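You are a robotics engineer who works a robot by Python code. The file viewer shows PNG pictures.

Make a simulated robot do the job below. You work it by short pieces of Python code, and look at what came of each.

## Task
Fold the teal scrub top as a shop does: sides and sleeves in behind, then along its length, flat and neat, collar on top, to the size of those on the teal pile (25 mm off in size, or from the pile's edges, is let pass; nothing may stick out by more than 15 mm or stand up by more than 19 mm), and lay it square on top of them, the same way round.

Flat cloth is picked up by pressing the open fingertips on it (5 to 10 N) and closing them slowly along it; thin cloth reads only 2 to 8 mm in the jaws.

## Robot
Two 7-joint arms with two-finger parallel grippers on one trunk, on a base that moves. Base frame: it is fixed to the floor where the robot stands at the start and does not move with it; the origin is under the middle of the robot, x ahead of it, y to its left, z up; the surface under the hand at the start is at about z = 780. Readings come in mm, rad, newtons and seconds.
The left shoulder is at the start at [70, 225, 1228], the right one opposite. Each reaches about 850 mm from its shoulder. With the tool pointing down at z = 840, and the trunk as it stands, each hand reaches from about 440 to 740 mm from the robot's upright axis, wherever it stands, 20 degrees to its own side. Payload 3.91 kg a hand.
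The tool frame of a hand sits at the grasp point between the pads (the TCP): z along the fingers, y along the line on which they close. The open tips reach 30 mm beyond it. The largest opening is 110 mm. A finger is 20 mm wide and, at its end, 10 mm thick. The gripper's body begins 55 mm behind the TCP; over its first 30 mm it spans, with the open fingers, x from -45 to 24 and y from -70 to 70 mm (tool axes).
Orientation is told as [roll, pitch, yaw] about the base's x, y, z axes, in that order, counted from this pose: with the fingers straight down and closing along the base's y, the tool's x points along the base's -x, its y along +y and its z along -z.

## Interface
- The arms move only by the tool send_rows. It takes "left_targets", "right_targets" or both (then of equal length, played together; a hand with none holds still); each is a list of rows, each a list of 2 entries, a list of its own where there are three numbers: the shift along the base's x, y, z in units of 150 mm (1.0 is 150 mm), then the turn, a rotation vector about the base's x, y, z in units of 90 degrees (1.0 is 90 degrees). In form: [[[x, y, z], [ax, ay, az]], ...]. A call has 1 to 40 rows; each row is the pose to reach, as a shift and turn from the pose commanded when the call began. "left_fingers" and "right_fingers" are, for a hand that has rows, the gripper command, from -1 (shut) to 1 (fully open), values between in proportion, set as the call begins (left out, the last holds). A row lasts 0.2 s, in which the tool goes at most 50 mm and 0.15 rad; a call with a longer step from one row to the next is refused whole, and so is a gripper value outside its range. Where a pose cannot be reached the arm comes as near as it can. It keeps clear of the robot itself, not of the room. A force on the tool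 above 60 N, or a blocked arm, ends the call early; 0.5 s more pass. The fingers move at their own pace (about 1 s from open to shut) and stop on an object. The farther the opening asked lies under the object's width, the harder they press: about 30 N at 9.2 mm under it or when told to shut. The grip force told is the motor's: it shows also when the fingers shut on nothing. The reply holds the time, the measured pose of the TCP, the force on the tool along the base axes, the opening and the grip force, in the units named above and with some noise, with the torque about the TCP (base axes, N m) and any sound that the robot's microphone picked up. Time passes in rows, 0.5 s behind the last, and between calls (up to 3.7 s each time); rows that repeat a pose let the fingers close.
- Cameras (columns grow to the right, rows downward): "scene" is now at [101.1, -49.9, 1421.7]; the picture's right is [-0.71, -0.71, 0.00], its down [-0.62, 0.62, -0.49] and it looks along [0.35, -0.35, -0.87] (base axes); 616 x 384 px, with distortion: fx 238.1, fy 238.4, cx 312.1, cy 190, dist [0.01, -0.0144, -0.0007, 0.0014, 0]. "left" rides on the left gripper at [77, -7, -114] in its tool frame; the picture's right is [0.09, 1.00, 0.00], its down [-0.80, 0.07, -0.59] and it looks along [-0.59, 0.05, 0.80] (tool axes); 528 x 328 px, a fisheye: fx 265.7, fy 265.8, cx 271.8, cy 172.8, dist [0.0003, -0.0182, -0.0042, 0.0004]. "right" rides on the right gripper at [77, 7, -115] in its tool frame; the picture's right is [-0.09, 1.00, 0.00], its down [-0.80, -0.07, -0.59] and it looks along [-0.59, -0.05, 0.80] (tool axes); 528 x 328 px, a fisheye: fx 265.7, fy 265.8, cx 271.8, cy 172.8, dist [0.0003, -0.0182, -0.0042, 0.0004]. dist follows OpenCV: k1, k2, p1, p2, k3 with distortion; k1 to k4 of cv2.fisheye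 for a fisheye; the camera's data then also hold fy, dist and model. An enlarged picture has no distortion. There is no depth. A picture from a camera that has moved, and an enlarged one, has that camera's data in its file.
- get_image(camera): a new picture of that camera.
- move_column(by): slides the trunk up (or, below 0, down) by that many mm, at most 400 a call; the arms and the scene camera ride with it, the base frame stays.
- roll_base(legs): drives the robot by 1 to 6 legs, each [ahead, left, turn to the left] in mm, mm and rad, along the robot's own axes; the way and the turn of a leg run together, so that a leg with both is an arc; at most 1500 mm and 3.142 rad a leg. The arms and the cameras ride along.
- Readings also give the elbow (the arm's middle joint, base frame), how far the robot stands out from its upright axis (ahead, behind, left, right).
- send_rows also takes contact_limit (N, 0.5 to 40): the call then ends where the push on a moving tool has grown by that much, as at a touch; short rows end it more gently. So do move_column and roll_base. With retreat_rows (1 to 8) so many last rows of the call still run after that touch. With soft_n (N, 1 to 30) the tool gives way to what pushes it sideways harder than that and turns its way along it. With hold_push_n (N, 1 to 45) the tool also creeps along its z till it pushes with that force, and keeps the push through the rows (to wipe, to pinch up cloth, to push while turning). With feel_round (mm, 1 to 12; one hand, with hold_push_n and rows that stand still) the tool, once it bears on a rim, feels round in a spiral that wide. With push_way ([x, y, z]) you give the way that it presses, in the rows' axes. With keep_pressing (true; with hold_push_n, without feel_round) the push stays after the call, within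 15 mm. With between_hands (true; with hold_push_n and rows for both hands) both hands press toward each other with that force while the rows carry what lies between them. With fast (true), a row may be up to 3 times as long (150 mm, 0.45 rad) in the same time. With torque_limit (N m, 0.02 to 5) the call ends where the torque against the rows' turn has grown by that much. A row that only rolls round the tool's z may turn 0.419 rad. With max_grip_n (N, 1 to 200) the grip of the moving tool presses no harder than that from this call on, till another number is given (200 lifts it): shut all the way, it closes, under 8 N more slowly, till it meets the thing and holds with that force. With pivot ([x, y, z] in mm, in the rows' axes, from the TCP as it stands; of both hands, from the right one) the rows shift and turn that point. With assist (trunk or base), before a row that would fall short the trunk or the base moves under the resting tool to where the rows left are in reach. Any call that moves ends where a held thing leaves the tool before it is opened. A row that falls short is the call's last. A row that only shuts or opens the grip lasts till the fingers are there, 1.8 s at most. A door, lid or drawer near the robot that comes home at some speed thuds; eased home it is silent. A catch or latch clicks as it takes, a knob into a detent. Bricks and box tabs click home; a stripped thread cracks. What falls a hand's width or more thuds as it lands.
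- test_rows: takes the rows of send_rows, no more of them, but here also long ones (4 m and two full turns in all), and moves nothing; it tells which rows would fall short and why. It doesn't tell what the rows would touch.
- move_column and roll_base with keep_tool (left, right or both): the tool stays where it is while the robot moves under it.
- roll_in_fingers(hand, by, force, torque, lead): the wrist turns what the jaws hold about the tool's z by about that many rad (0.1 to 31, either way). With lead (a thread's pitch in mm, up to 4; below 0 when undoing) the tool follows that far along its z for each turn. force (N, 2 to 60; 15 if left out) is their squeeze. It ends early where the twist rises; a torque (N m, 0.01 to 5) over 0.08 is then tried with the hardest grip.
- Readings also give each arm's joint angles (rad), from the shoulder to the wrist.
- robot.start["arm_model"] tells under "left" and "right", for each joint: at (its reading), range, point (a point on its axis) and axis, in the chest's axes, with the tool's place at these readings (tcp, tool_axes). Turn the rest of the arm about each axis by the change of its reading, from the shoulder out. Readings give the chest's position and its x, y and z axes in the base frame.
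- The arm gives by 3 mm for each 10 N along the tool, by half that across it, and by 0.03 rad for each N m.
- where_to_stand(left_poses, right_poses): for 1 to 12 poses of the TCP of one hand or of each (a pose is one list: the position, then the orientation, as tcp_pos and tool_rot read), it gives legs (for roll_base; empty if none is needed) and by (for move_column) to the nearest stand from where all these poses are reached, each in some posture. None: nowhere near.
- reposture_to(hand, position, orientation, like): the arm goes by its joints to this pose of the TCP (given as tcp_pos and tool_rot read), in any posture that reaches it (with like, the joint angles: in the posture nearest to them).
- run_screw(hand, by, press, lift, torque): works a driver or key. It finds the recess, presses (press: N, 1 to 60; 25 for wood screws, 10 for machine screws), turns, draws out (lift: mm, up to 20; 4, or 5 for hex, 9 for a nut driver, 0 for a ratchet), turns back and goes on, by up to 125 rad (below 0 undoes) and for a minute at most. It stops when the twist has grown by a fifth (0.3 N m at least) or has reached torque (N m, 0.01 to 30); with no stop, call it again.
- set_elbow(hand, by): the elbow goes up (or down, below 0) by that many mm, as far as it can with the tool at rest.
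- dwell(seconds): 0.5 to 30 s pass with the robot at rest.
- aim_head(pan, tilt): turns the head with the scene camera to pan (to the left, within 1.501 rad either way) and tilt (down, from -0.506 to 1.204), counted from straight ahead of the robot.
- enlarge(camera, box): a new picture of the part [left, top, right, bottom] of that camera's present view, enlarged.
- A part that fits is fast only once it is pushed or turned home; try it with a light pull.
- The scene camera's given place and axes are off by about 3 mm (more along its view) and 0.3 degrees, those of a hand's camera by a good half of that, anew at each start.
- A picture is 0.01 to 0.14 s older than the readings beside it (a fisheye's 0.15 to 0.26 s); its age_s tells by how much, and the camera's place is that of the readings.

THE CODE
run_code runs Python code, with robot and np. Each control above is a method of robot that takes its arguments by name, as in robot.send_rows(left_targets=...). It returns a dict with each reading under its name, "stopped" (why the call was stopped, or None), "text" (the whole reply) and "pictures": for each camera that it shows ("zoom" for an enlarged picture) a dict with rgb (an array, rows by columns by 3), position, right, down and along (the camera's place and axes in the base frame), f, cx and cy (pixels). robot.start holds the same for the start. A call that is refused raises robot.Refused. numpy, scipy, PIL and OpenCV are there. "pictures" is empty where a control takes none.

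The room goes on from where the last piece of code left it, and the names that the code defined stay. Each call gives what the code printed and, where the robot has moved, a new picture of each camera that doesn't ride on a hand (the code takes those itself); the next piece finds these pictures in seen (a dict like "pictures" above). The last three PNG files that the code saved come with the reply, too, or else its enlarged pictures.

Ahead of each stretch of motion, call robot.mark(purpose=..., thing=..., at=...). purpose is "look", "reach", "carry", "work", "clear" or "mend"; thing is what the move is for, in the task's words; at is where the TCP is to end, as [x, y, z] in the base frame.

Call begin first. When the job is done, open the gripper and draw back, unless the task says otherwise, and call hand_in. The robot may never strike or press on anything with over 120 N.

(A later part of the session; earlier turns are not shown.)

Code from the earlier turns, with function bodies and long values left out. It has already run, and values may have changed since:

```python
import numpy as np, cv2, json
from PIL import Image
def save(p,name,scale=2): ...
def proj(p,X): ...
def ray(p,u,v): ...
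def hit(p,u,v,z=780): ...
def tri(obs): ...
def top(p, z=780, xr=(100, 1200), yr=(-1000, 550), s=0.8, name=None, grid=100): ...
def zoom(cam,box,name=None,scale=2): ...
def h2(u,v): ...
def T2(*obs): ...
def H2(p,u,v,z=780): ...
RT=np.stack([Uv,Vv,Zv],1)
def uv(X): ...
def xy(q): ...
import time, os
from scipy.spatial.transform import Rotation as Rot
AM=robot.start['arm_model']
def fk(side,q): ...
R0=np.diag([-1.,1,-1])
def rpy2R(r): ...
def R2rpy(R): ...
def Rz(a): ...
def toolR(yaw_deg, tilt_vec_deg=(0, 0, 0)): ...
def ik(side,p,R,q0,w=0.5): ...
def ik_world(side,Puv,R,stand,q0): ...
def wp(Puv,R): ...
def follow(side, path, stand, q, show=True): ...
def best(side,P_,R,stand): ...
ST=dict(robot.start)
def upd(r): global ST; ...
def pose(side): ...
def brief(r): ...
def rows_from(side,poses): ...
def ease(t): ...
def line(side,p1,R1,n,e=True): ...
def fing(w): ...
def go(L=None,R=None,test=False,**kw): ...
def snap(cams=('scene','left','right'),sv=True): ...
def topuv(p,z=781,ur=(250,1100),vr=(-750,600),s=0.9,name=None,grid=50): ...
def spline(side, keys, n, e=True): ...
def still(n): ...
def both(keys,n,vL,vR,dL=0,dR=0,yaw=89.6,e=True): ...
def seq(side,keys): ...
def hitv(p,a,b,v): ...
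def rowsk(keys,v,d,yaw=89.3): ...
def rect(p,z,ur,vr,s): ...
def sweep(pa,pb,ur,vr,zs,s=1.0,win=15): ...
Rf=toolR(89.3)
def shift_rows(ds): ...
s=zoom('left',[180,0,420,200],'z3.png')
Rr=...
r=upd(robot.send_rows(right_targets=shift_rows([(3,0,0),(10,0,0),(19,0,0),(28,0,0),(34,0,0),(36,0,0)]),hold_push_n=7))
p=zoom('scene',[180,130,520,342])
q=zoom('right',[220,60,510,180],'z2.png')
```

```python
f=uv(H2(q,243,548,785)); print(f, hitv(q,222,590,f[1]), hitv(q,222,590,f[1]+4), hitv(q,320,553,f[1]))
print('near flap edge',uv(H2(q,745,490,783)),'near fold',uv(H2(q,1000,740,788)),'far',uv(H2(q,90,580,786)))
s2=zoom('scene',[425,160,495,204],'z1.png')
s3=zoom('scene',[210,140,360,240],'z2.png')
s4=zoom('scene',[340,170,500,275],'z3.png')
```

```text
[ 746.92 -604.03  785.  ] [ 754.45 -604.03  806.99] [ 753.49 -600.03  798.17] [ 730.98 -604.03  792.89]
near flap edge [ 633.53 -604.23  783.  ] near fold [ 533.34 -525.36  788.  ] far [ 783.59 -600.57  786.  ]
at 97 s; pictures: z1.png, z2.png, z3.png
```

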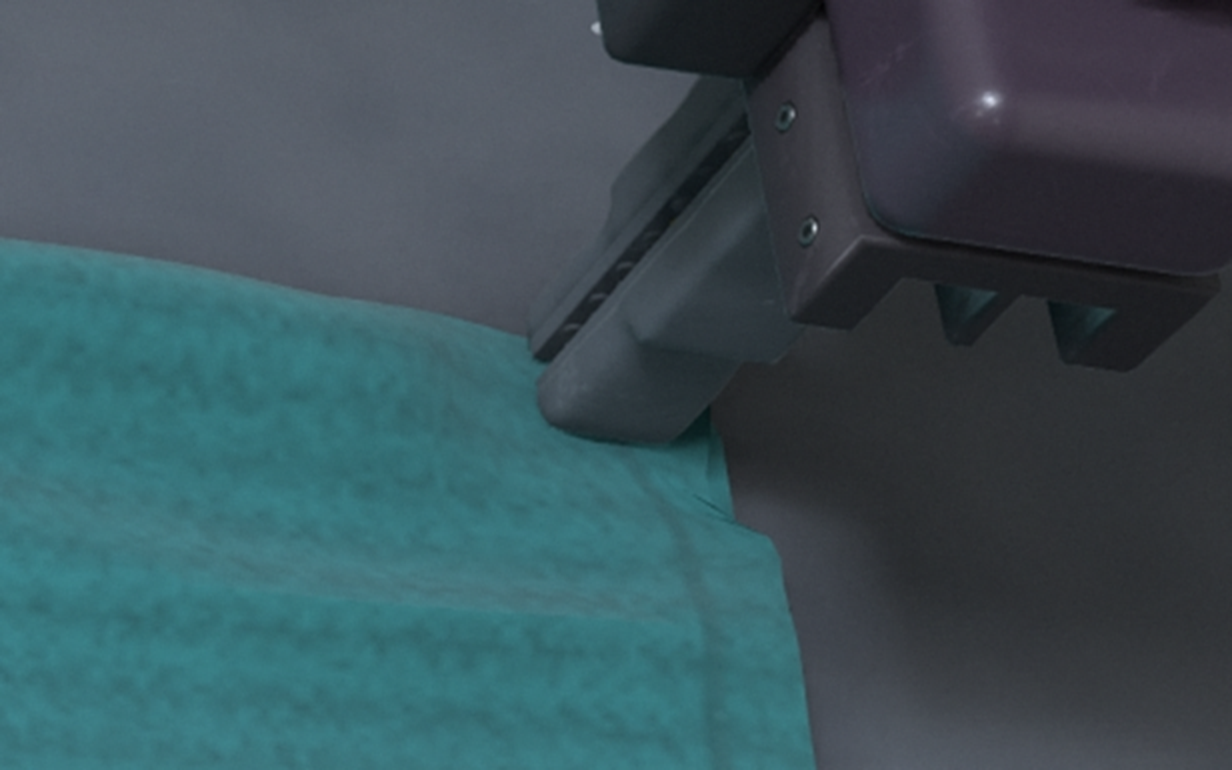

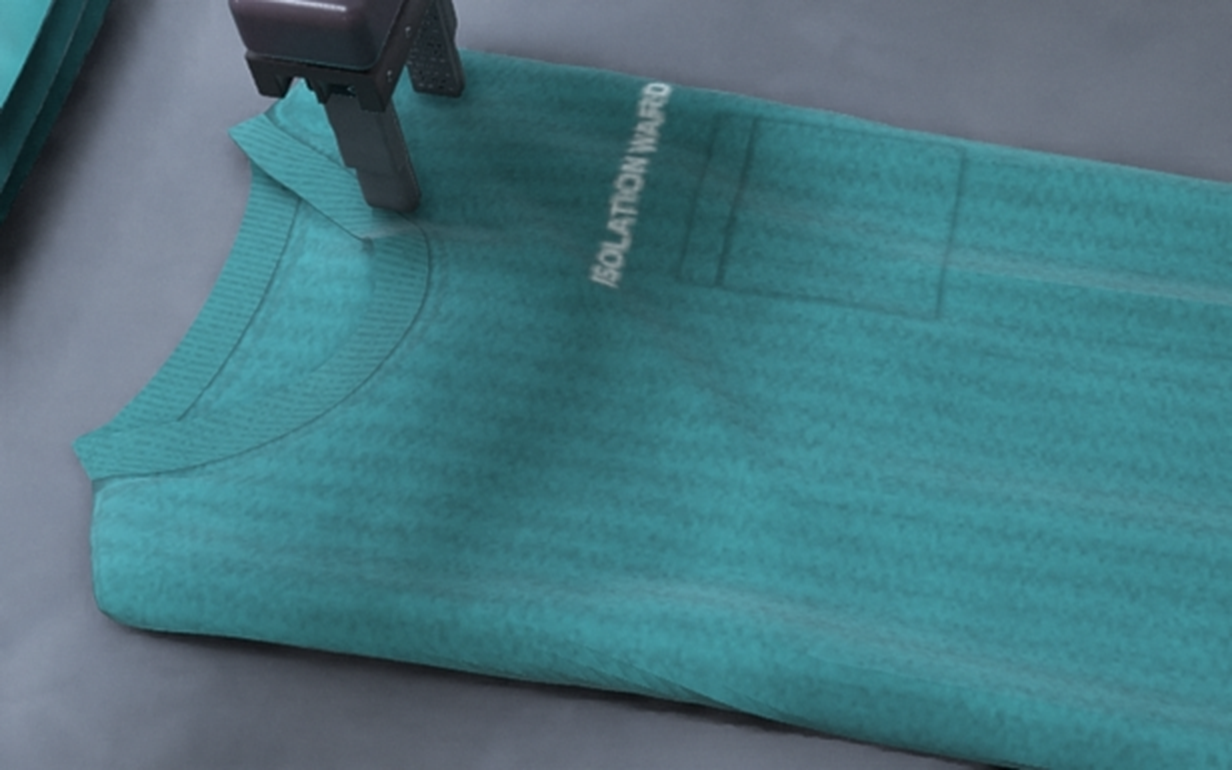

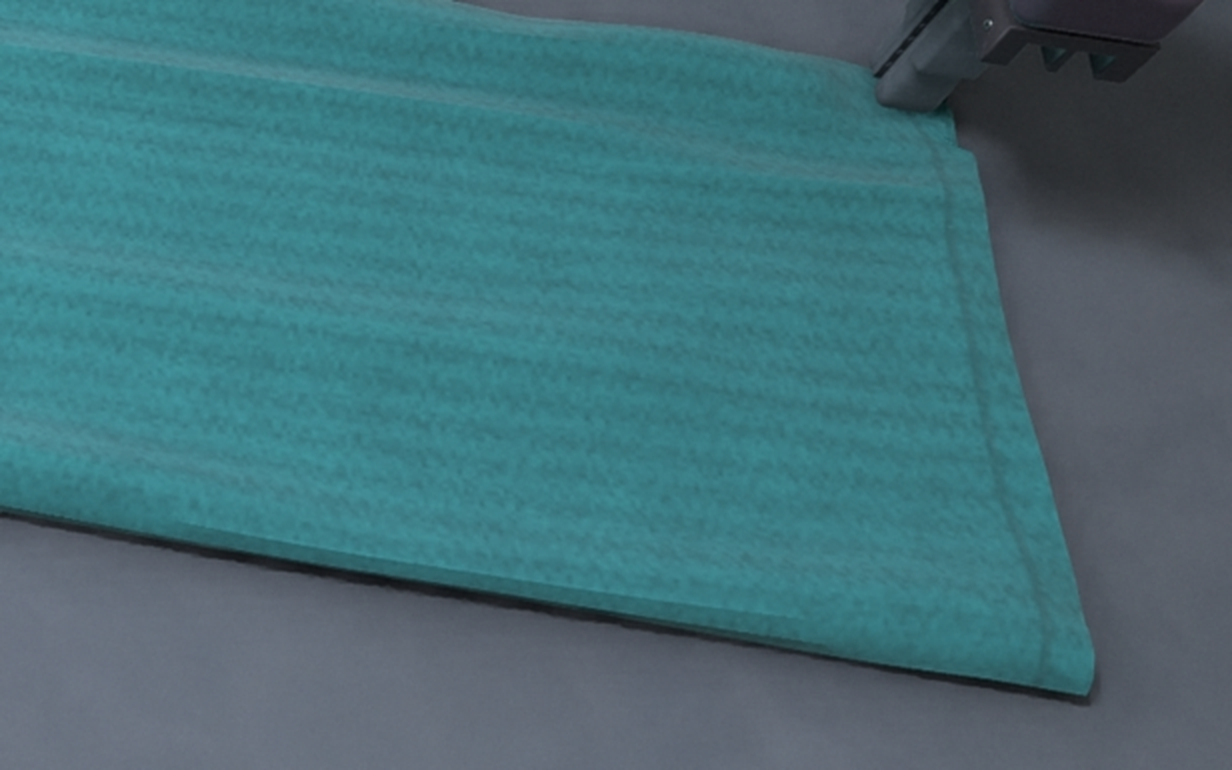

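```python
def seg_d(a,b,c,d):
    t=np.linspace(0,1,9)[:,None]; P_=a+(b-a)*t; Q=c+(d-c)*t
    return np.linalg.norm(P_[:,None]-Q[None],axis=2).min()
def caps(side,q):
    p,R,pts=fk(side,q); x,y,z=R.T
    return [(pts[1],pts[3],55),(pts[3],pts[4],50),(pts[4],pts[5],48),(pts[5],p-110*z,45),(p-75*z-50*y-10*x,p-75*z+50*y-10*x,35),(p-114*z+77*x,p-114*z+40*x,24)]
def clear(qL,qR):
    return min(seg_d(a,b,c,d)-r1-r2 for a,b,r1 in caps('left',qL) for c,d,r2 in caps('right',qR))
def margin(side,q):
    lo,hi=np.array(AM[side]['range']).T; return np.minimum(q-lo,hi-q).min()
def toolT(yaw,t): return toolR(yaw,(t,0,0))   # t>0: fingers lean toward +v
print((RT.T@toolT(0,30))[:,2])
def run_path(path,stand,qL,qR,yl,yr,show=False,un=None):
    out=[]
    for (uN,uF,v,z,t) in path:
        qL,eL=ik_world('left',[uN,v,z],toolT(yl,t),stand,qL); qR,eR=ik_world('right',[uF,v,z],toolT(yr,t),stand,qR)
        c=clear(qL,qR); out.append((eL,eR,c))
        if show: print((uN,uF,v,z,t),'eL %.0f eR %.0f clr %.0f'%(eL,eR,c),qL,qR)
    return np.array(out),qL,qR
qLn=np.array(ST['left_joint angles']); qRn=np.array(ST['right_joint angles'])
stand=(196,-260,10.2,1150)
for yl in (0,180):
    qL=qLn.copy(); qR=qRn.copy()
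    for k in np.linspace(0,1,6)[1:]:
        qL,_=ik_world('left',[758+(582-758)*k,9-285*k,880],toolT(90+(yl-90)*k,0),stand,qL); qR,_=ik_world('right',[775+(742-775)*k,-583+307*k,880],toolT(90+90*k,0),stand,qR)
    print('yl',yl); o,qL,qR=run_path([(582,742,-276,z,0) for z in (880,815,900,1000,1100,1160)],stand,qL,qR,yl,180,True)
```

```text
[ 0.    0.5  -0.87]
yl 0
(582, 742, -276, 880, 0) eL 0 eR 57 clr 44 [ 2.18 -0.19 -2.17  1.74 -0.77  0.48 -2.95] [-1.1   2.52  0.93  1.79 -0.94  0.26 -0.23]
(582, 742, -276, 815, 0) eL 0 eR 78 clr 37 [ 2.04 -0.26 -2.27  1.67 -0.71  0.38 -2.95] [-1.1   2.52  0.75  1.83 -0.71  0.18 -0.22]
(582, 742, -276, 900, 0) eL 0 eR 53 clr 42 [ 2.22 -0.17 -2.14  1.75 -0.78  0.52 -2.95] [-1.1   2.52  0.99  1.77 -1.01  0.28 -0.24]
(582, 742, -276, 1000, 0) eL 0 eR 43 clr 34 [ 2.45 -0.1  -2.07  1.76 -0.8   0.76 -2.95] [-1.1   2.52  1.28  1.68 -1.34  0.35 -0.32]
(582, 742, -276, 1100, 0) eL 0 eR 55 clr 15 [ 2.71 -0.09 -2.09  1.68 -0.72  1.05 -2.95] [-0.93  2.52  1.3   1.64 -1.42  0.5  -0.35]
(582, 742, -276, 1160, 0) eL 0 eR 68 clr 4 [ 2.84 -0.1  -2.15  1.59 -0.64  1.24 -2.95] [-0.79  2.52  1.27  1.61 -1.42  0.6  -0.37]
yl 180
(582, 742, -276, 880, 0) eL 0 eR 57 clr -8 [ 1.7  -0.03 -1.72  1.62 -1.41  0.12 -0.1 ] [-1.1   2.52  0.93  1.79 -0.94  0.26 -0.23]
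(582, 742, -276, 815, 0) eL 0 eR 78 clr -18 [ 1.59 -0.05 -1.83  1.56 -1.31  0.03 -0.13] [-1.1   2.52  0.75  1.83 -0.71  0.18 -0.22]
(582, 742, -276, 900, 0) eL 0 eR 53 clr -4 [ 1.76 -0.03 -1.71  1.63 -1.42  0.18 -0.09] [-1.1   2.52  0.99  1.77 -1.01  0.28 -0.24]
(582, 742, -276, 1000, 0) eL 0 eR 43 clr 3 [ 2.05 -0.02 -1.68  1.64 -1.42  0.47 -0.08] [-1.1   2.52  1.28  1.68 -1.34  0.35 -0.32]
(582, 742, -276, 1100, 0) eL 0 eR 55 clr 3 [ 2.35 -0.04 -1.72  1.54 -1.42  0.79 -0.17] [-0.93  2.52  1.3   1.64 -1.42  0.5  -0.35]
(582, 742, -276, 1160, 0) eL 0 eR 68 clr 4 [ 2.55 -0.09 -1.82  1.42 -1.42  1.02 -0.29] [-0.79  2.52  1.27  1.61 -1.42  0.6  -0.37]
at 97 s; pictures: none, as the robot has not moved
```

```python
def fk_fast_setup():
    D={}
    for s in('left','right'):
        m=AM[s]; ax=np.array(m['axis']); ax/=np.linalg.norm(ax,axis=1)[:,None]
        K=[np.array([[0,-a[2],a[1]],[a[2],0,-a[0]],[-a[1],a[0],0]]) for a in ax]
        D[s]=(ax,K,[k@k for k in K],np.array(m['point']),np.array(m['at']),np.array(m['tcp']),np.array(m['tool_axes']).T,np.array(m['range']))
    return D
FD=fk_fast_setup(); I3=np.eye(3)
def fkJ(side,q):
    ax,K,K2,pt,at,tcp,TA,_=FD[side]; R=I3; t=np.zeros(3); P_=np.empty((7,3)); A_=np.empty((7,3)); d=q-at; sn=np.sin(d); cs=1-np.cos(d)
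    for i in range(7):
        P_[i]=R@pt[i]+t; A_[i]=R@ax[i]; Ri=I3+sn[i]*K[i]+cs[i]*K2[i]; R=R@Ri; t=P_[i]-R@pt[i]
    p=R@tcp+t; return p,R@TA,P_,A_
def ikf(side,p,R,q,it=40):
    lo,hi=FD[side][7].T; lo=lo+.07; hi=hi-.07; q=np.clip(q,lo,hi)
    for k in range(it):
        a,b,P_,A_=fkJ(side,q); E=R@b.T; w=0.5*np.array([E[2,1]-E[1,2],E[0,2]-E[2,0],E[1,0]-E[0,1]]); n=np.linalg.norm(w)
        ang=np.arctan2(n,(np.trace(E)-1)/2); w=w/max(n,1e-9)*ang
        e=np.r_[p-a,200*w]; en=np.linalg.norm(e)
        if en<0.3: break
        J=np.vstack([np.cross(A_,a-P_).T,200*A_.T]); free=np.ones(7,bool)
        for _ in range(3):
            Jf=J*free; dq=Jf.T@np.linalg.solve(Jf@Jf.T+(100+8*en)*np.eye(6),e)
            bad=((q<=lo+1e-6)&(dq<0))|((q>=hi-1e-6)&(dq>0))
            if not bad.any(): break
            free&=~bad
        q=np.clip(q+dq*min(1,0.3/np.abs(dq).max()),lo,hi)
    return q,en
def ikw(side,Puv,R,stand,q0):
    su,sv,hd,cz=stand; Rb=RT@Rz(np.radians(hd)); return ikf(side,Rb.T@(xy(Puv)-xy([su,sv,cz])),Rb.T@R,q0)
def solve_path(side,path,yaw,stand):
    bestr=None
    for q7 in (-2.2,0,2.2):
        q=np.array([2.1,0.4,-2.2,1.7,-1.0,0.5,q7]); es=[]; qs=[]
        for u,v,z,t in path:
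            q,e=ikw(side,[u,v,z],toolT(yaw,t),stand,q); es.append(e); qs.append(q)
            if e>60: break
        sc=max(es)
        if len(es)==len(path) and (bestr is None or sc<bestr[0]): bestr=(sc,qs)
    return bestr or (999,None)
def evalst(stand,pathN,pathF,far,yN=0,yF=180):
    near='left' if far=='right' else 'right'
    a=solve_path(near,pathN,yN,stand)
    if a[0]>40: return a[0],None,None
    b=solve_path(far,pathF,yF,stand)
    if b[1] is None: return a[0],b[0],None
    qs={near:a[1],far:b[1]}
    return a[0],b[0],min(clear(l,r) for l,r in zip(qs['left'],qs['right']))
pk=[(-276,815,0),(-276,950,0),(-276,1080,0)]
t0=time.time()
for far in('right','left'):
  for hd in (-30,-15,0,10,25):
    for sv in (-330,-260,-180):
      su=250 if sv<-300 else 196
      r_=evalst((su,sv,hd,1170),[(582,*k) for k in pk],[(742,*k) for k in pk],far)
      if r_[2] is not None and max(r_[:2])<15: print(far,hd,su,sv,np.round(r_))
print(time.time()-t0)
```

```text
right -15 196 -180 [  0.   0. -47.]
right 0 250 -330 [ 0.  0. -4.]
right 0 196 -260 [  0.   0. -18.]
right 0 196 -180 [ 0.  0. -7.]
right 10 250 -330 [0. 0. 6.]
right 10 196 -260 [ 0.  0. -3.]
right 25 250 -330 [ 8.  0. 20.]
right 25 196 -260 [ 4.  0. 20.]
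left -30 196 -260 [ 2.  0. 21.]
left -30 196 -180 [ 0.  0. 15.]
left -15 250 -330 [ 9.  0. 24.]
left -15 196 -260 [5. 0. 8.]
left -15 196 -180 [ 0.  0. -3.]
left 0 250 -330 [ 0.  0. -1.]
left 0 196 -260 [  0.   0. -20.]
left 10 250 -330 [  0.   0. -14.]
left 10 196 -260 [  0.  15. -25.]
1.4232680797576904
at 97 s; pictures: none, as the robot has not moved
```

```python
def laypath(tend,t0=15):
    ks=[(530,1200,0),(530,1135,t0),(450,1110,t0+3),(340,1020,(t0+tend)/2),(240,935,tend-5),(150,852,tend)]
    def uu(v): return 719-(v-150)*0.03
    return [(uu(v)-80,v,z,t) for v,z,t in ks],[(uu(v)+80,v,z,t) for v,z,t in ks]
res=[]; t0=time.time()
for tend in (30,45):
  pN,pF=laypath(tend)
  for hd in (15,25,35,45,55):
    for su in (230,280):
      for sv in (40,100,160,220):
        for cz in (1200,1270,1340):
            r_=evalst((su,sv,hd,cz),pN,pF,'right')
            if r_[2] is not None and max(r_[:2])<12: res.append((tend,hd,su,sv,cz,*np.round(r_)))
for a in sorted(res,key=lambda a:-a[-1])[:40]: print([int(x) for x in a])
print(time.time()-t0)
res=[]
for hd in (15,25,35,45):
  for su,sv in ((196,-260),(230,-320),(270,-400),(270,-330),(270,-470)):
    for cz in (1150,1230,1300):
      r_=evalst((su,sv,hd,cz),[(582,*k) for k in pk],[(742,*k) for k in pk],'right')
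      if r_[2] is not None and max(r_[:2])<12: res.append((hd,su,sv,cz,*np.round(r_)))
for a in sorted(res,key=lambda a:-a[-1])[:25]: print('pinch',[int(x) for x in a])
```

```text
9.991400480270386
pinch [45, 270, -400, 1300, 0, 0, 52]
pinch [35, 270, -330, 1300, 0, 0, 51]
pinch [45, 270, -400, 1230, 0, 0, 46]
pinch [45, 270, -470, 1300, 0, 0, 43]
pinch [25, 230, -320, 1300, 1, 0, 42]
pinch [35, 230, -320, 1230, 0, 0, 42]
pinch [45, 270, -470, 1230, 0, 0, 42]
pinch [35, 270, -330, 1230, 0, 0, 41]
pinch [35, 270, -470, 1300, 0, 0, 41]
pinch [35, 270, -400, 1300, 0, 0, 40]
pinch [35, 230, -320, 1300, 0, 0, 39]
pinch [35, 270, -400, 1230, 0, 0, 36]
pinch [25, 230, -320, 1230, 0, 0, 35]
pinch [25, 270, -400, 1300, 1, 0, 31]
pinch [35, 270, -470, 1230, 0, 0, 31]
pinch [15, 230, -320, 1230, 6, 0, 29]
pinch [25, 196, -260, 1230, 4, 0, 29]
pinch [25, 270, -470, 1300, 0, 0, 29]
pinch [15, 270, -330, 1230, 0, 0, 28]
pinch [25, 270, -400, 1230, 1, 0, 28]
pinch [15, 270, -470, 1300, 0, 0, 27]
pinch [45, 270, -400, 1150, 0, 0, 27]
pinch [45, 270, -470, 1150, 0, 0, 27]
pinch [35, 270, -400, 1150, 0, 0, 26]
pinch [35, 270, -330, 1150, 0, 0, 26]
at 97 s; pictures: none, as the robot has not moved
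```

```python
def pose_ok(side,P_,R,stand):
    b=None
    for q in ([2.1,0.4,-2.2,1.7,-1.0,0.5,-2.0],[2.1,0.4,-2.2,1.7,-1.0,0.5,0],[2.1,0.4,-2.2,1.7,-1.0,0.5,2.0]):
        q,e=ikw(side,P_,R,stand,np.array(q))
        if b is None or e<b[1]: b=(q,e)
        if e<0.5: break
    return b
def uu(v): return 719-(v-150)*0.03
for st in ((260,160,35,1270),(260,230,25,1270),(260,260,10,1270),(260,100,45,1270)):
    print(st)
    for v,z,t in ((530,1200,0),(530,1135,15),(530,1135,45),(450,1110,30),(340,1020,30),(240,935,35),(150,852,30),(150,852,45)):
        a=pose_ok('left',[uu(v)-80,v,z],toolT(0,t),st); b=pose_ok('right',[uu(v)+80,v,z],toolT(180,t),st)
        print('  ',(v,z,t),'L %.0f R %.0f clr %.0f'%(a[1],b[1],clear(a[0],b[0])),a[0],b[0])
```

```text
(260, 160, 35, 1270)
   (530, 1200, 0) L 0 R 26 clr -24 [ 2.33  0.25 -2.1   1.44 -1.4   0.76  2.01] [ 2.06 -0.33 -2.5   0.48 -1.37  1.13 -0.2 ]
   (530, 1135, 15) L 0 R 0 clr 27 [ 2.23  0.19 -2.08  1.57 -1.4   0.44  2.19] [ 1.89 -0.01 -1.87  0.73 -1.34  0.49 -0.15]
   (530, 1135, 45) L 0 R 0 clr 63 [ 2.38 -0.21 -2.31  1.64 -1.4   0.35  2.44] [ 1.65  0.52 -1.52  1.4  -0.88  0.1  -0.02]
   (450, 1110, 30) L 0 R 0 clr 61 [ 2.29 -0.16 -2.12  1.62 -1.4   0.43  2.5 ] [ 1.8   0.6  -1.69  1.5  -1.06  0.2   0.03]
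   (340, 1020, 30) L 21 R 0 clr 79 [ 2.05 -0.33 -2.01  1.57 -1.4   0.27  2.73] [ 1.72  0.96 -1.84  1.8  -0.89  0.11 -0.08]
   (240, 935, 35) L 83 R 0 clr 95 [ 1.68 -0.33 -1.93  1.52 -1.4  -0.09  2.77] [ 1.59  1.27 -2.01  1.89 -0.6   0.1  -0.36]
   (150, 852, 30) L 44 R 0 clr 100 [ 0.43 -0.33 -1.4   1.25 -0.1  -1.86  0.81] [ 1.52  1.35 -2.19  1.8  -0.48  0.14 -0.56]
   (150, 852, 45) L 68 R 0 clr 112 [ 0.53 -0.33 -1.61  1.22  0.1  -1.94  0.72] [ 1.37  1.41 -2.16  1.75 -0.17  0.34 -0.62]
(260, 230, 25, 1270)
   (530, 1200, 0) L 0 R 15 clr -12 [ 2.4   0.43 -2.04  1.72 -1.4   0.72  2.31] [ 2.21 -0.33 -2.5   0.77 -1.05  1.2   0.04]
   (530, 1135, 15) L 0 R 0 clr 36 [ 2.32  0.29 -2.08  1.81 -1.4   0.48  2.47] [ 1.91 -0.02 -1.81  0.88 -1.32  0.48 -0.16]
   (530, 1135, 45) L 0 R 0 clr 62 [ 2.47 -0.21 -2.31  1.8  -1.39  0.5   2.66] [ 1.64  0.47 -1.51  1.44 -0.89  0.15 -0.08]
   (450, 1110, 30) L 0 R 0 clr 59 [ 2.35 -0.14 -2.11  1.75 -1.4   0.53  2.73] [ 1.79  0.55 -1.67  1.53 -1.06  0.24 -0.04]
   (340, 1020, 30) L 23 R 0 clr 75 [ 2.07 -0.33 -2.01  1.61 -1.4   0.37  2.92] [ 1.71  0.89 -1.82  1.79 -0.89  0.17 -0.18]
   (240, 935, 35) L 90 R 0 clr 89 [ 1.69 -0.33 -1.93  1.51 -1.4   0.01  2.93] [ 1.57  1.18 -1.98  1.83 -0.64  0.2  -0.47]
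   (150, 852, 30) L 58 R 0 clr 104 [ 0.45 -0.33 -1.46  1.23  0.24 -1.87  0.69] [ 1.5   1.24 -2.14  1.7  -0.54  0.24 -0.66]
   (150, 852, 45) L 84 R 0 clr 115 [ 0.52 -0.33 -1.59  1.2   0.24 -1.94  0.73] [ 1.33  1.3  -2.07  1.64 -0.28  0.46 -0.71]
(260, 260, 10, 1270)
   (530, 1200, 0) L 0 R 51 clr 23 [ 2.61  0.7  -2.2   2.   -1.4   0.72  2.51] [ 2.28 -0.33 -2.3   0.93 -0.76  1.11  0.22]
   (530, 1135, 15) L 0 R 5 clr 10 [ 2.47  0.54 -2.21  2.08 -1.39  0.5   2.68] [ 2.11 -0.33 -2.27  0.9  -0.71  0.93  0.22]
   (530, 1135, 45) L 0 R 0 clr 60 [ 2.54 -0.04 -2.38  2.03 -1.39  0.56  2.85] [ 1.63  0.14 -1.48  1.21 -0.92  0.24 -0.21]
   (450, 1110, 30) L 2 R 0 clr 53 [ 2.4   0.05 -2.17  1.96 -1.4   0.58  2.93] [ 1.76  0.22 -1.63  1.3  -1.08  0.32 -0.19]
   (340, 1020, 30) L 21 R 0 clr 74 [ 2.36 -0.33 -2.24  1.84 -1.01  0.61 -2.93] [ 1.64  0.55 -1.74  1.57 -0.94  0.24 -0.31]
   (240, 935, 35) L 69 R 0 clr 59 [ 1.76 -0.33 -2.06  1.4  -1.4   0.27  2.93] [ 1.49  0.83 -1.85  1.62 -0.73  0.28 -0.55]
   (150, 852, 30) L 91 R 0 clr 82 [ 1.31 -0.33 -1.87  1.19 -1.4  -0.23  2.93] [ 1.42  0.89 -1.99  1.49 -0.65  0.32 -0.74]
   (150, 852, 45) L 137 R 0 clr 85 [ 1.35 -0.33 -1.94  1.22 -1.4  -0.21  2.93] [ 1.26  0.96 -1.88  1.43 -0.48  0.52 -0.82]
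(260, 100, 45, 1270)
   (530, 1200, 0) L 0 R 37 clr -31 [ 2.25 -0.04 -2.23  1.04 -1.4   0.92  1.71] [ 2.01 -0.23 -2.5   0.41 -1.4   1.12 -0.2 ]
   (530, 1135, 15) L 0 R 0 clr 17 [ 2.14  0.01 -2.09  1.25 -1.4   0.46  1.91] [ 1.88  0.04 -1.93  0.61 -1.35  0.52 -0.15]
   (530, 1135, 45) L 0 R 0 clr 64 [ 2.26 -0.27 -2.28  1.39 -1.4   0.23  2.2 ] [ 1.66  0.61 -1.55  1.37 -0.87  0.07  0.02]
   (450, 1110, 30) L 0 R 0 clr 62 [ 2.21 -0.24 -2.11  1.41 -1.4   0.35  2.26] [ 1.81  0.69 -1.72  1.48 -1.06  0.17  0.09]
   (340, 1020, 30) L 25 R 0 clr 83 [ 1.99 -0.33 -1.98  1.48 -1.4   0.15  2.51] [ 1.75  1.05 -1.87  1.82 -0.88  0.06 -0.  ]
   (240, 935, 35) L 81 R 0 clr 103 [ 1.62 -0.33 -1.9   1.48 -1.4  -0.24  2.56] [ 1.63  1.38 -2.06  1.94 -0.58  0.03 -0.29]
   (150, 852, 30) L 39 R 0 clr 100 [ 0.48 -0.33 -1.54  1.24  0.21 -1.81  0.46] [ 1.56  1.47 -2.25  1.86 -0.44  0.06 -0.48]
   (150, 852, 45) L 60 R 0 clr 113 [ 0.52 -0.33 -1.57  1.23 -0.2  -1.89  0.83] [ 1.44  1.52 -2.28  1.82 -0.08  0.25 -0.55]
at 97 s; pictures: none, as the robot has not moved
```

```python
def laypath(tend,t0,half=80):
    ks=[(520,1130,t0),(450,1108,t0),(340,1020,(t0+tend)/2),(240,935,tend),(150,852,tend)]
    return [(uu(v)-half,v,z,t) for v,z,t in ks],[(uu(v)+half,v,z,t) for v,z,t in ks]
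rng=np.random.default_rng(0); res=[]; t0=time.time()
while time.time()-t0<100:
    far=rng.choice(['right','left']); hd=rng.uniform(-35,70); su=rng.uniform(180,300); sv=rng.uniform(-120,330); cz=rng.uniform(1120,1380)
    if np.hypot(su-350,sv-546)<295: continue
    tend=rng.choice([25,35,45]); ts=rng.choice([15,30,40]); yN=rng.choice([0,180])
    pN,pF=laypath(tend,ts,85)
    r_=evalst((su,sv,hd,cz),pN,pF,far,yN,180)
    if r_[2] is not None and max(r_[:2])<15: res.append((far,yN,tend,ts,hd,su,sv,cz,*r_))
print(len(res))
for a in sorted(res,key=lambda a:max(a[-3],a[-2])*3-a[-1])[:40]: print(a[0],[int(x) for x in a[1:]])
```

```text
code60:28: RuntimeWarning: divide by zero encountered in scalar divide
  q=np.clip(q+dq*min(1,0.3/np.abs(dq).max()),lo,hi)
1
right [0, 25, 40, 28, 181, 63, 1316, 14, 8, 0]
at 97 s; pictures: none, as the robot has not moved
```

```python
import warnings; warnings.filterwarnings('ignore')
def laypath(tend,t0,half=80):
    ks=[(440,1120,t0),(340,1030,(t0+tend)/2),(240,935,tend),(150,852,tend)]
    return [(uu(v)-half,v,z,t) for v,z,t in ks],[(uu(v)+half,v,z,t) for v,z,t in ks]
rng=np.random.default_rng(1); res=[]; t0=time.time()
while time.time()-t0<100:
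    far=rng.choice(['right','right','left']); hd=rng.uniform(5,60) if far=='right' else rng.uniform(-35,20); su=rng.uniform(170,300); sv=rng.uniform(-120,160) if far=='right' else rng.uniform(0,330); cz=rng.uniform(1150,1380)
    if np.hypot(su-350,sv-546)<295: continue
    tend=rng.choice([20,30,40]); ts=rng.choice([15,30,40]); yN=rng.choice([0,180])
    pN,pF=laypath(tend,ts,85)
    r_=evalst((su,sv,hd,cz),pN,pF,far,yN,180)
    if r_[2] is not None and max(r_[:2])<15: res.append((far,yN,tend,ts,hd,su,sv,cz,*r_))
print(len(res))
for a in sorted(res,key=lambda a:max(a[-3],a[-2])*3-a[-1])[:40]: print(a[0],[int(x) for x in a[1:]])
```

```text
140
right [0, 20, 40, 58, 288, -78, 1373, 0, 0, 70]
right [0, 20, 30, 45, 290, -5, 1376, 0, 0, 65]
right [0, 20, 40, 55, 282, -67, 1303, 6, 0, 74]
right [0, 20, 30, 28, 275, 100, 1360, 0, 0, 54]
right [0, 20, 40, 33, 281, 1, 1150, 1, 0, 55]
right [0, 20, 30, 27, 289, 31, 1254, 0, 0, 51]
right [0, 20, 40, 24, 272, 50, 1233, 0, 0, 49]
right [0, 20, 40, 43, 295, -70, 1367, 0, 0, 46]
right [0, 20, 30, 36, 299, -30, 1339, 0, 0, 36]
right [0, 20, 40, 45, 286, -32, 1333, 12, 0, 73]
right [0, 20, 40, 38, 292, -109, 1327, 0, 0, 33]
right [0, 30, 40, 57, 275, -71, 1372, 12, 0, 70]
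right [0, 20, 40, 44, 284, -77, 1151, 0, 0, 31]
right [0, 20, 40, 46, 259, -109, 1262, 2, 0, 33]
right [0, 20, 30, 40, 265, -69, 1347, 0, 0, 26]
right [0, 20, 40, 32, 236, 101, 1363, 13, 0, 66]
right [0, 20, 40, 32, 228, -2, 1360, 0, 0, 26]
right [0, 20, 30, 54, 279, -30, 1330, 13, 0, 65]
right [0, 30, 40, 30, 255, 52, 1337, 13, 0, 65]
right [0, 20, 30, 43, 249, -50, 1336, 0, 0, 24]
right [180, 20, 40, 27, 253, 9, 1270, 0, 0, 24]
right [180, 20, 40, 19, 275, 43, 1198, 0, 0, 24]
right [180, 30, 40, 50, 266, -84, 1335, 0, 0, 24]
right [180, 20, 30, 48, 289, -81, 1343, 0, 0, 24]
right [180, 20, 40, 48, 260, -101, 1337, 0, 0, 24]
right [180, 30, 30, 51, 263, -107, 1310, 0, 0, 24]
right [180, 30, 30, 44, 273, -61, 1368, 0, 0, 24]
right [180, 20, 40, 21, 292, 14, 1307, 0, 0, 24]
right [0, 20, 30, 33, 268, 11, 1317, 9, 0, 53]
right [180, 20, 40, 33, 291, -19, 1255, 0, 0, 24]
right [0, 20, 30, 41, 259, -73, 1348, 0, 0, 24]
right [180, 40, 30, 40, 291, -83, 1368, 0, 0, 24]
right [0, 20, 30, 29, 268, 0, 1292, 0, 0, 23]
right [180, 20, 40, 36, 299, -36, 1257, 0, 0, 24]
right [180, 20, 40, 44, 278, -88, 1243, 0, 0, 24]
right [180, 20, 40, 34, 272, -8, 1156, 0, 0, 24]
right [180, 20, 40, 13, 228, 103, 1238, 0, 0, 23]
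right [180, 20, 40, 47, 243, -58, 1327, 1, 0, 23]
right [180, 20, 40, 42, 255, -118, 1267, 0, 0, 21]
right [0, 20, 40, 26, 225, -2, 1289, 0, 0, 18]
at 97 s; pictures: none, as the robot has not moved
```

```python
def toolN(t,lean=8): return RT@Rot.from_rotvec(np.radians([t,0,0])).as_matrix()@Rot.from_rotvec(np.radians([0,-lean,0])).as_matrix()@Rz(np.pi)@R0
def toolF(t): return toolT(180,t)
print((RT.T@toolN(0))[:,2],(RT.T@toolN(0))[:,0])
def chain(path,stand,qL,qR,show=True):
    w=0
    for uN,uF,v,z,t in path:
        qL,eL=ikw('left',[uN,v,z],toolN(t),stand,qL); qR,eR=ikw('right',[uF,v,z],toolF(t),stand,qR); w=max(w,eL,eR)
        if show: print('  ',(round(uN),v,z,t),'L %.0f R %.0f clr %.0f'%(eL,eR,clear(qL,qR)),qL,qR)
    return qL,qR,w
q0=np.array([2.1,0.3,-2.2,1.7,-1.0,0.4,-0.3])
for st in ((230,-320,30,1210),(230,-320,22,1210)):
    print(st); a,b,_=chain([(578,745,-276,z,0) for z in (900,815,950,1080)],st,q0,q0)
for st in ((285,20,30,1330),(285,0,30,1330),(285,40,22,1330),(285,20,30,1280)):
    print(st); chain([(uu(v)-83,uu(v)+84,v,z,t) for v,z,t in ((440,1200,30),(440,1125,30),(340,1030,30),(240,935,30),(165,875,30))],st,q0,q0)
stand0=(196,-260,10.2,1150)
qa,e=ikw('right',[775,-583,905],toolR(89),stand0,np.array(ST['right_joint angles']))
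qb,e2=ikw('right',[695,-395,905],toolR(160),stand0,q0); print(e,e2,qa,qb)
Rb=Rz(np.radians(10.2))
for k in np.linspace(0,1,7):
    p_,R_,pts=fk('right',qa+(qb-qa)*k); print((Rb@p_+[196,-260,1150]).round(),(Rb@pts[3]+[196,-260,1150]).round(),(Rb@R_)[:,2])
```

```text
[ 0.14  0.   -0.99] [ 0.99 -0.    0.14]
(230, -320, 30, 1210)
   (578, -276, 900, 0) L 0 R 0 clr 38 [ 1.96 -0.29 -2.01  1.75 -0.96  0.14 -0.06] [ 2.02  0.68 -2.35  1.82 -1.02  0.22  0.02]
   (578, -276, 815, 0) L 0 R 0 clr 38 [ 1.7  -0.33 -2.13  1.61 -0.95 -0.03 -0.16] [ 1.82  0.61 -2.39  1.7  -0.87  0.12  0.  ]
   (578, -276, 950, 0) L 0 R 0 clr 38 [ 1.96 -0.21 -1.85  1.77 -1.13  0.17 -0.1 ] [ 2.13  0.7  -2.32  1.86 -1.1   0.31  0.02]
   (578, -276, 1080, 0) L 0 R 0 clr 38 [ 2.18 -0.12 -1.62  1.75 -1.29  0.44 -0.15] [ 2.4   0.69 -2.25  1.83 -1.33  0.57 -0.05]
(230, -320, 22, 1210)
   (578, -276, 900, 0) L 0 R 0 clr 38 [ 1.96 -0.15 -2.03  1.85 -0.97  0.09  0.03] [ 1.96  0.46 -2.28  1.69 -1.    0.29 -0.01]
   (578, -276, 815, 0) L 0 R 0 clr 38 [ 1.78 -0.24 -2.21  1.73 -0.87 -0.04 -0.01] [ 1.77  0.4  -2.34  1.57 -0.88  0.19 -0.03]
   (578, -276, 950, 0) L 0 R 0 clr 38 [ 2.06 -0.1  -1.94  1.9  -1.02  0.2   0.04] [ 2.06  0.49 -2.25  1.73 -1.07  0.37 -0.  ]
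   (578, -276, 1080, 0) L 0 R 0 clr 38 [ 2.29  0.01 -1.73  1.89 -1.17  0.5  -0.01] [ 2.32  0.48 -2.19  1.7  -1.27  0.62 -0.08]
(285, 20, 30, 1330)
   (627, 440, 1200, 30) L 0 R 0 clr 37 [ 2.51  0.29 -2.38  1.94 -1.19  0.24 -0.76] [ 1.92 -0.05 -1.96  0.88 -0.88  0.54  0.15]
   (627, 440, 1125, 30) L 0 R 0 clr 38 [ 2.35  0.25 -2.44  1.95 -1.11  0.08 -0.67] [ 1.79 -0.04 -1.99  0.91 -0.79  0.43  0.14]
   (630, 340, 1030, 30) L 0 R 0 clr 38 [ 2.09 -0.04 -2.36  1.89 -1.14 -0.01 -0.35] [ 1.68  0.31 -2.01  1.33 -0.66  0.18  0.1 ]
   (633, 240, 935, 30) L 0 R 0 clr 38 [ 1.75 -0.33 -2.33  1.62 -1.23 -0.09 -0.21] [ 1.55  0.55 -2.13  1.51 -0.48  0.06 -0.06]
   (636, 165, 875, 30) L 16 R 0 clr 42 [ 1.36 -0.33 -2.16  1.33 -1.4  -0.39 -0.35] [ 1.46  0.69 -2.22  1.54 -0.34  0.04 -0.2 ]
(285, 0, 30, 1330)
   (627, 440, 1200, 30) L 0 R 0 clr 38 [ 2.51  0.32 -2.42  1.92 -1.17  0.22 -0.81] [ 1.9  -0.16 -2.    0.71 -0.88  0.6   0.13]
   (627, 440, 1125, 30) L 0 R 0 clr 38 [ 2.35  0.28 -2.47  1.93 -1.09  0.07 -0.72] [ 1.77 -0.14 -2.01  0.75 -0.8   0.48  0.12]
   (630, 340, 1030, 30) L 0 R 0 clr 38 [ 2.09  0.01 -2.38  1.89 -1.12 -0.04 -0.4 ] [ 1.66  0.24 -1.99  1.25 -0.68  0.19  0.08]
   (633, 240, 935, 30) L 0 R 0 clr 38 [ 1.8  -0.31 -2.39  1.65 -1.17 -0.08 -0.21] [ 1.53  0.49 -2.09  1.45 -0.51  0.06 -0.05]
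   (636, 165, 875, 30) L 8 R 0 clr 39 [ 1.38 -0.33 -2.2   1.34 -1.4  -0.36 -0.34] [ 1.44  0.64 -2.18  1.5  -0.36  0.04 -0.18]
(285, 40, 22, 1330)
   (627, 440, 1200, 30) L 0 R 0 clr 38 [ 2.57  0.43 -2.41  2.08 -1.27  0.22 -0.67] [ 1.91 -0.24 -1.97  0.73 -0.87  0.62  0.1 ]
   (627, 440, 1125, 30) L 0 R 0 clr 38 [ 2.4   0.39 -2.47  2.09 -1.18  0.05 -0.57] [ 1.78 -0.22 -1.99  0.77 -0.79  0.51  0.09]
   (630, 340, 1030, 30) L 0 R 0 clr 38 [ 2.09  0.06 -2.37  2.01 -1.19 -0.03 -0.22] [ 1.66  0.15 -1.98  1.23 -0.68  0.23  0.04]
   (633, 240, 935, 30) L 0 R 0 clr 38 [ 1.79 -0.28 -2.37  1.71 -1.21 -0.05 -0.05] [ 1.53  0.4  -2.09  1.42 -0.51  0.11 -0.11]
   (636, 165, 875, 30) L 9 R 0 clr 39 [ 1.42 -0.33 -2.23  1.39 -1.4  -0.27 -0.17] [ 1.44  0.55 -2.18  1.45 -0.38  0.1  -0.24]
(285, 20, 30, 1280)
   (627, 440, 1200, 30) L 0 R 0 clr 38 [ 2.6   0.3  -2.36  1.9  -1.24  0.35 -0.84] [ 2.   -0.09 -1.97  0.8  -0.94  0.64  0.14]
   (627, 440, 1125, 30) L 0 R 0 clr 38 [ 2.46  0.28 -2.4   1.95 -1.16  0.19 -0.73] [ 1.88 -0.05 -1.96  0.89 -0.86  0.49  0.15]
   (630, 340, 1030, 30) L 0 R 0 clr 38 [ 2.22  0.   -2.3   1.95 -1.16  0.09 -0.38] [ 1.77  0.33 -1.96  1.38 -0.75  0.21  0.12]
   (633, 240, 935, 30) L 0 R 0 clr 38 [ 1.95 -0.33 -2.29  1.73 -1.2   0.03 -0.17] [ 1.64  0.6  -2.07  1.6  -0.58  0.07 -0.02]
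   (636, 165, 875, 30) L 18 R 0 clr 42 [ 1.55 -0.33 -2.14  1.5  -1.4  -0.24 -0.26] [ 1.56  0.77 -2.17  1.66 -0.45  0.04 -0.18]
0.2922309072631166 0.029788929443992366 [-0.82  2.37  0.34  1.5  -0.95  0.56  0.78] [ 2.17  0.71 -2.31  1.87 -1.13  0.33  0.02]
[ 775. -583.  905.] [ 507. -637. 1289.] [ 0.  0. -1.]
[ 717. -718.  930.] [ 411. -712. 1287.] [ 0.1   0.06 -0.99]
[ 665. -709.  868.] [ 358. -755. 1217.] [ 0.12  0.28 -0.95]
[ 665. -584.  816.] [ 378. -757. 1139.] [ 0.05  0.52 -0.86]
[ 671. -438.  824.] [ 450. -725. 1112.] [-0.1   0.58 -0.81]
[ 668. -363.  856.] [ 521. -671. 1164.] [-0.17  0.38 -0.91]
[ 695. -395.  905.] [ 533. -613. 1273.] [ 0.  0. -1.]
at 97 s; pictures: none, as the robot has not moved
```

```python
robot.mark(purpose='clear',thing='teal scrub top, far side',at=[float(x) for x in xy([735,-540,950])])
L=spline('left',[([757,8,845],toolR(90)),([715,-25,920],toolR(100)),([670,-70,945],toolR(112))],10)
Rr=spline('right',[([775,-582,845],toolR(90)),([755,-570,920],toolR(96)),([725,-550,950],toolR(104))],10)
r=go(L,Rr,test=True)
if 'every row' in r['text']:
    r=go(L,Rr)
    Pa=snap(('left','right'))
    La=zoom('left',[130,0,430,185]); Ra=zoom('right',[150,20,450,205])
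    p=zoom('scene',[180,110,520,322],'z1.png')
    r=go(None,spline('right',[([695,-395,950],toolR(160))],10),test=True)
```

```text
every row is in reach
t 99.3 stopped None
  left uvz [670.2 -69.9 941.7] rpy [ -0.1  -0.2 111.9] F [ 0.1 -0.3 -0.8] w 49.9 gf 0.1 q [ 2.06  0.4  -2.04  1.66 -1.26  0.41 -1.73] el [ 454.  119. 1273.]
  right uvz [ 725.8 -549.8  947.6] rpy [ -0.2   0.1 104. ] F [ 1.6  1.7 -0.2] w 3.2 gf 0.0 q [-0.55  2.34  0.29  1.79 -1.03  0.53  0.64] el [ 464. -655. 1321.]
  chest [ 197.6 -260.2 1148.8] base [137.6, -295.4, -0.036] out [560.0, 260.0, 400.0, 520.0]
every row is in reach
at 99 s; pictures: scene, left.png, right.png, z1.png
```

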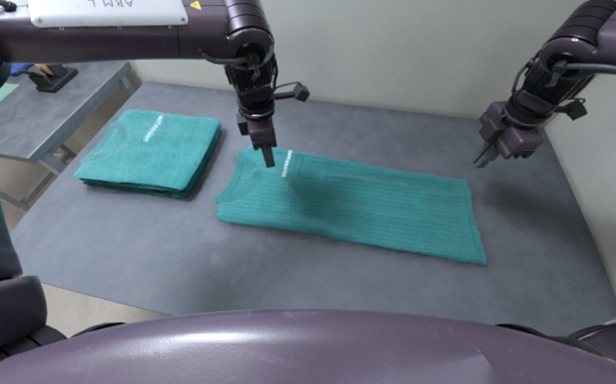

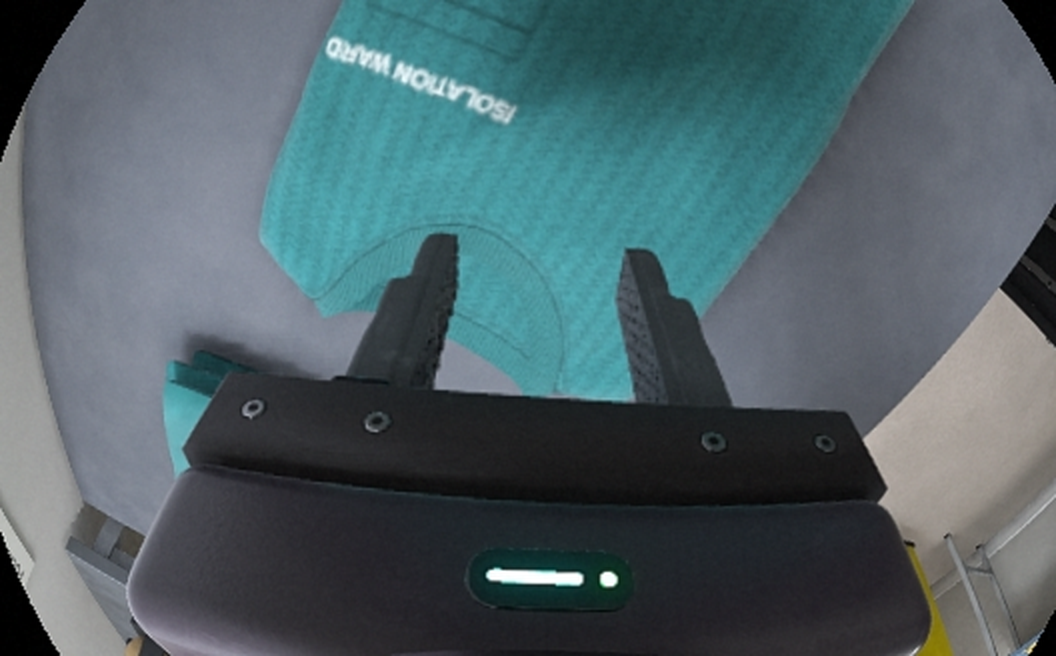

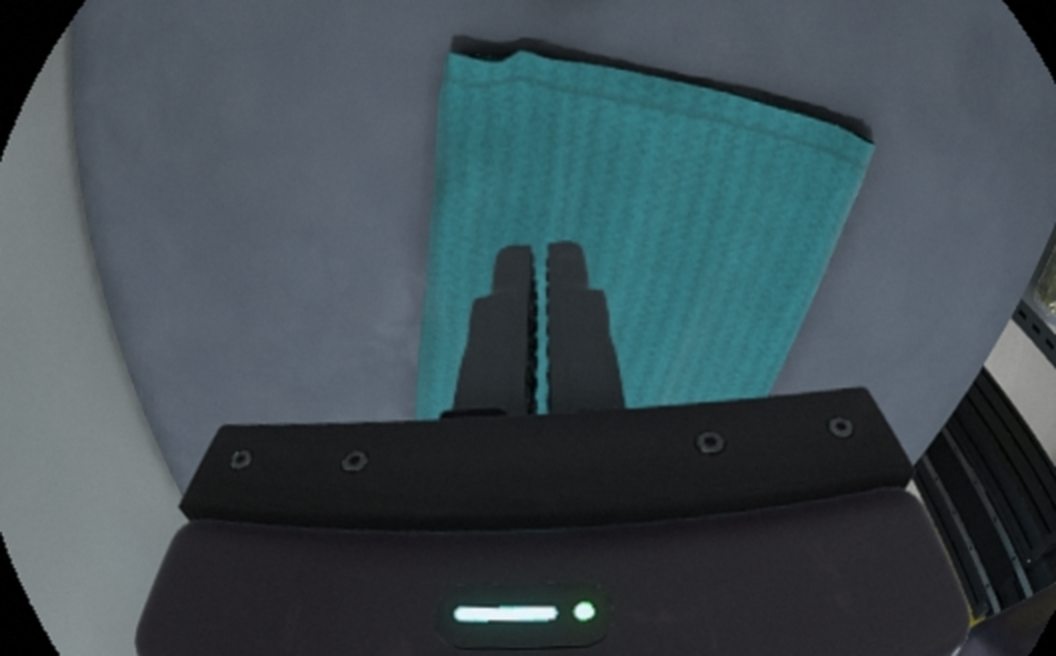

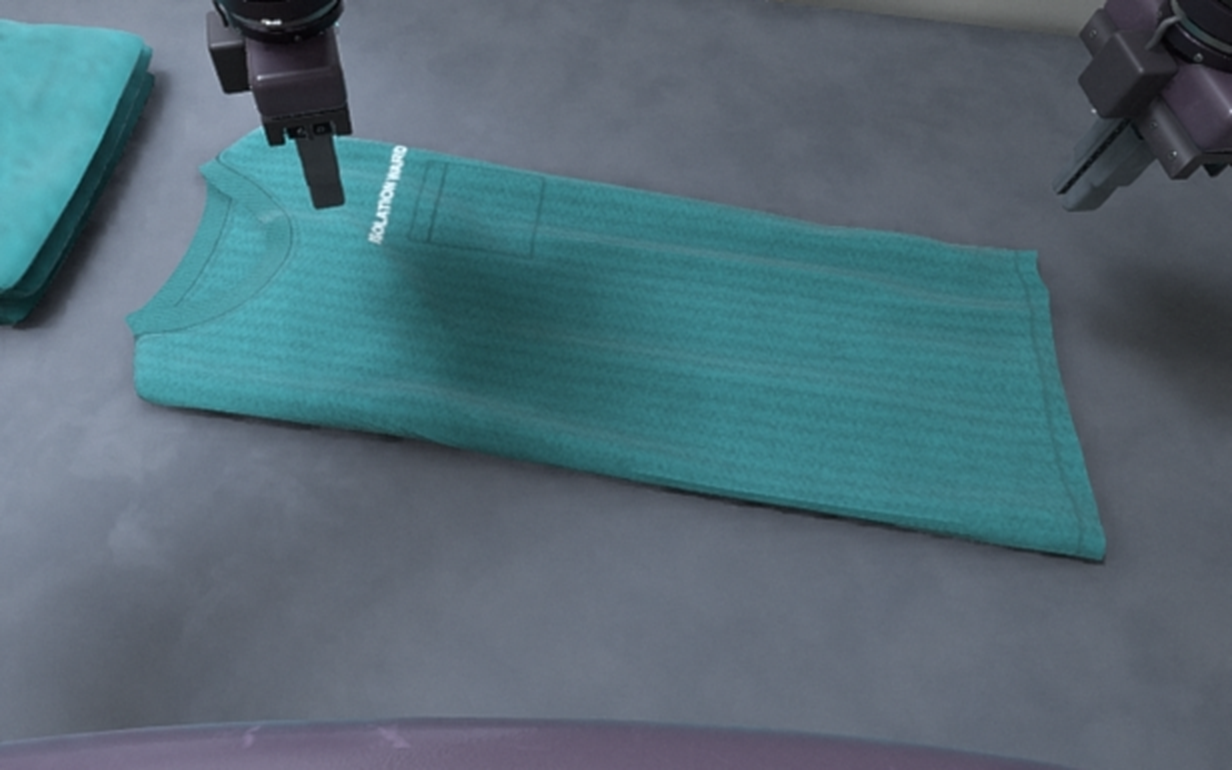

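```python
Sa=zoom('scene',[210,135,350,245]); Sb=zoom('scene',[365,165,500,275])
def shifted(p,d):
    q=dict(p); q['position']=np.array(p['position'])+xy(d); return q
def bp(a,s,s1=0.8,s2=3.0):
    a=np.log(a.mean(2)+5); return cv2.GaussianBlur(a,(0,0),s1*s)-cv2.GaussianBlur(a,(0,0),s2*s)
def sweep(pa,pb,ur,vr,zs,s=1.0,win=6,s1=0.8,s2=3.0):
    C=[]; g=lambda x: cv2.GaussianBlur(x,(0,0),win*s)
    for z in zs:
        a=bp(rect(pa,z,ur,vr,s),s,s1,s2); b=bp(rect(pb,z,ur,vr,s),s,s1,s2)
        a=np.clip(a,-.04,.04); b=np.clip(b,-.04,.04)
        C.append(g(a*b)/np.sqrt(g(a*a)*g(b*b)+1e-12))
    C=np.array(C); return np.array(zs)[C.argmax(0)],C.max(0)
def align(pa,pb,ur,vr,zs,rng_=np.arange(-8,8.1,1),**kw):
    c=np.array([np.mean(ur),np.mean(vr),np.mean(zs)]); oa=uv(pa['position']); ob=uv(pb['position'])
    e=(c-oa)[:2]/(oa[2]-c[2])-(c-ob)[:2]/(ob[2]-c[2]); n=np.array([-e[1],e[0]])/np.linalg.norm(e)
    sc=[sweep(shifted(pa,[*(n*k),0]),pb,ur,vr,zs,**kw)[1].mean() for k in rng_]
    k=rng_[int(np.argmax(sc))]; print('perp',k,np.round(sc,2),'parallax/mm',np.linalg.norm(e)); return shifted(pa,[*(n*k),0])
def hmap(Zm,C,z0,z1,ur,vr,thr=0.45,sc=2):
    im=cv2.applyColorMap(np.clip((Zm-z0)/(z1-z0)*255,0,255).astype(np.uint8),cv2.COLORMAP_JET)[...,::-1].copy(); im[C<thr]=40
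    im=cv2.resize(im,None,fx=sc,fy=sc,interpolation=cv2.INTER_NEAREST); s=im.shape[0]/(ur[1]-ur[0])
    for x in range(int(np.ceil(ur[0]/50)*50),int(ur[1])+1,50): cv2.putText(im,str(x),(2,int((ur[1]-x)*s)),0,0.4,(255,255,255),1)
    for y in range(int(np.ceil(vr[0]/50)*50),int(vr[1])+1,50): cv2.putText(im,str(y),(int((vr[1]-y)*s),12),0,0.4,(255,255,255),1)
    return im
zs=np.arange(772,812,1.0); outs=[]
for S_,H_,ur,vr in ((Sa,La,(510,830),(-170,100)),(Sb,Ra,(510,830),(-630,-360))):
    S2=align(S_,H_,ur,vr,np.arange(774,808,2.0))
    Zm,C=sweep(S2,H_,ur,vr,zs); outs.append(hmap(Zm,C,775,810,ur,vr))
    for v in (np.linspace(vr[0],vr[1],7)[1:-1]):
        j=int(vr[1]-v); print(round(v),[int(Zm[int(ur[1]-u),j]) if C[int(ur[1]-u),j]>0.45 else 0 for u in range(530,815,15)])
Image.fromarray(np.hstack(outs)).save('z1.png')
```

```text
perp 5.0 [0.3  0.3  0.29 0.28 0.28 0.3  0.32 0.32 0.31 0.3  0.32 0.4  0.5  0.53 0.45 0.37 0.32] parallax/mm 0.767096003803235
-125 [790, 790, 801, 0, 789, 789, 789, 791, 793, 790, 788, 787, 787, 789, 790, 787, 787, 792, 789]
-80 [788, 788, 0, 792, 789, 788, 787, 787, 787, 788, 792, 792, 788, 787, 789, 790, 788, 789, 791]
-35 [787, 0, 0, 0, 0, 0, 788, 788, 788, 788, 787, 789, 788, 0, 0, 0, 0, 787, 788]
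10 [0, 0, 0, 0, 784, 784, 783, 782, 781, 778, 778, 0, 0, 783, 783, 784, 0, 0, 0]
55 [0, 0, 788, 0, 780, 780, 780, 777, 777, 777, 0, 0, 0, 0, 783, 786, 787, 786, 782]
perp 5.0 [0.38 0.38 0.38 0.39 0.39 0.38 0.36 0.37 0.38 0.37 0.37 0.41 0.44 0.44 0.4  0.37 0.38] parallax/mm 1.29310291633291
-585 [790, 790, 0, 791, 787, 787, 787, 786, 787, 788, 788, 787, 787, 790, 787, 788, 790, 790, 787]
-540 [788, 788, 806, 0, 787, 787, 787, 786, 786, 789, 789, 787, 772, 802, 787, 809, 809, 784, 785]
-495 [790, 789, 0, 787, 787, 788, 790, 789, 788, 789, 790, 0, 0, 0, 0, 0, 798, 0, 0]
-450 [790, 0, 0, 788, 787, 788, 792, 792, 788, 787, 0, 0, 774, 0, 0, 0, 0, 785, 0]
-405 [0, 0, 0, 0, 787, 788, 776, 792, 0, 0, 0, 0, 787, 811, 0, 772, 0, 0, 0]
at 99 s; pictures: z1.png
```

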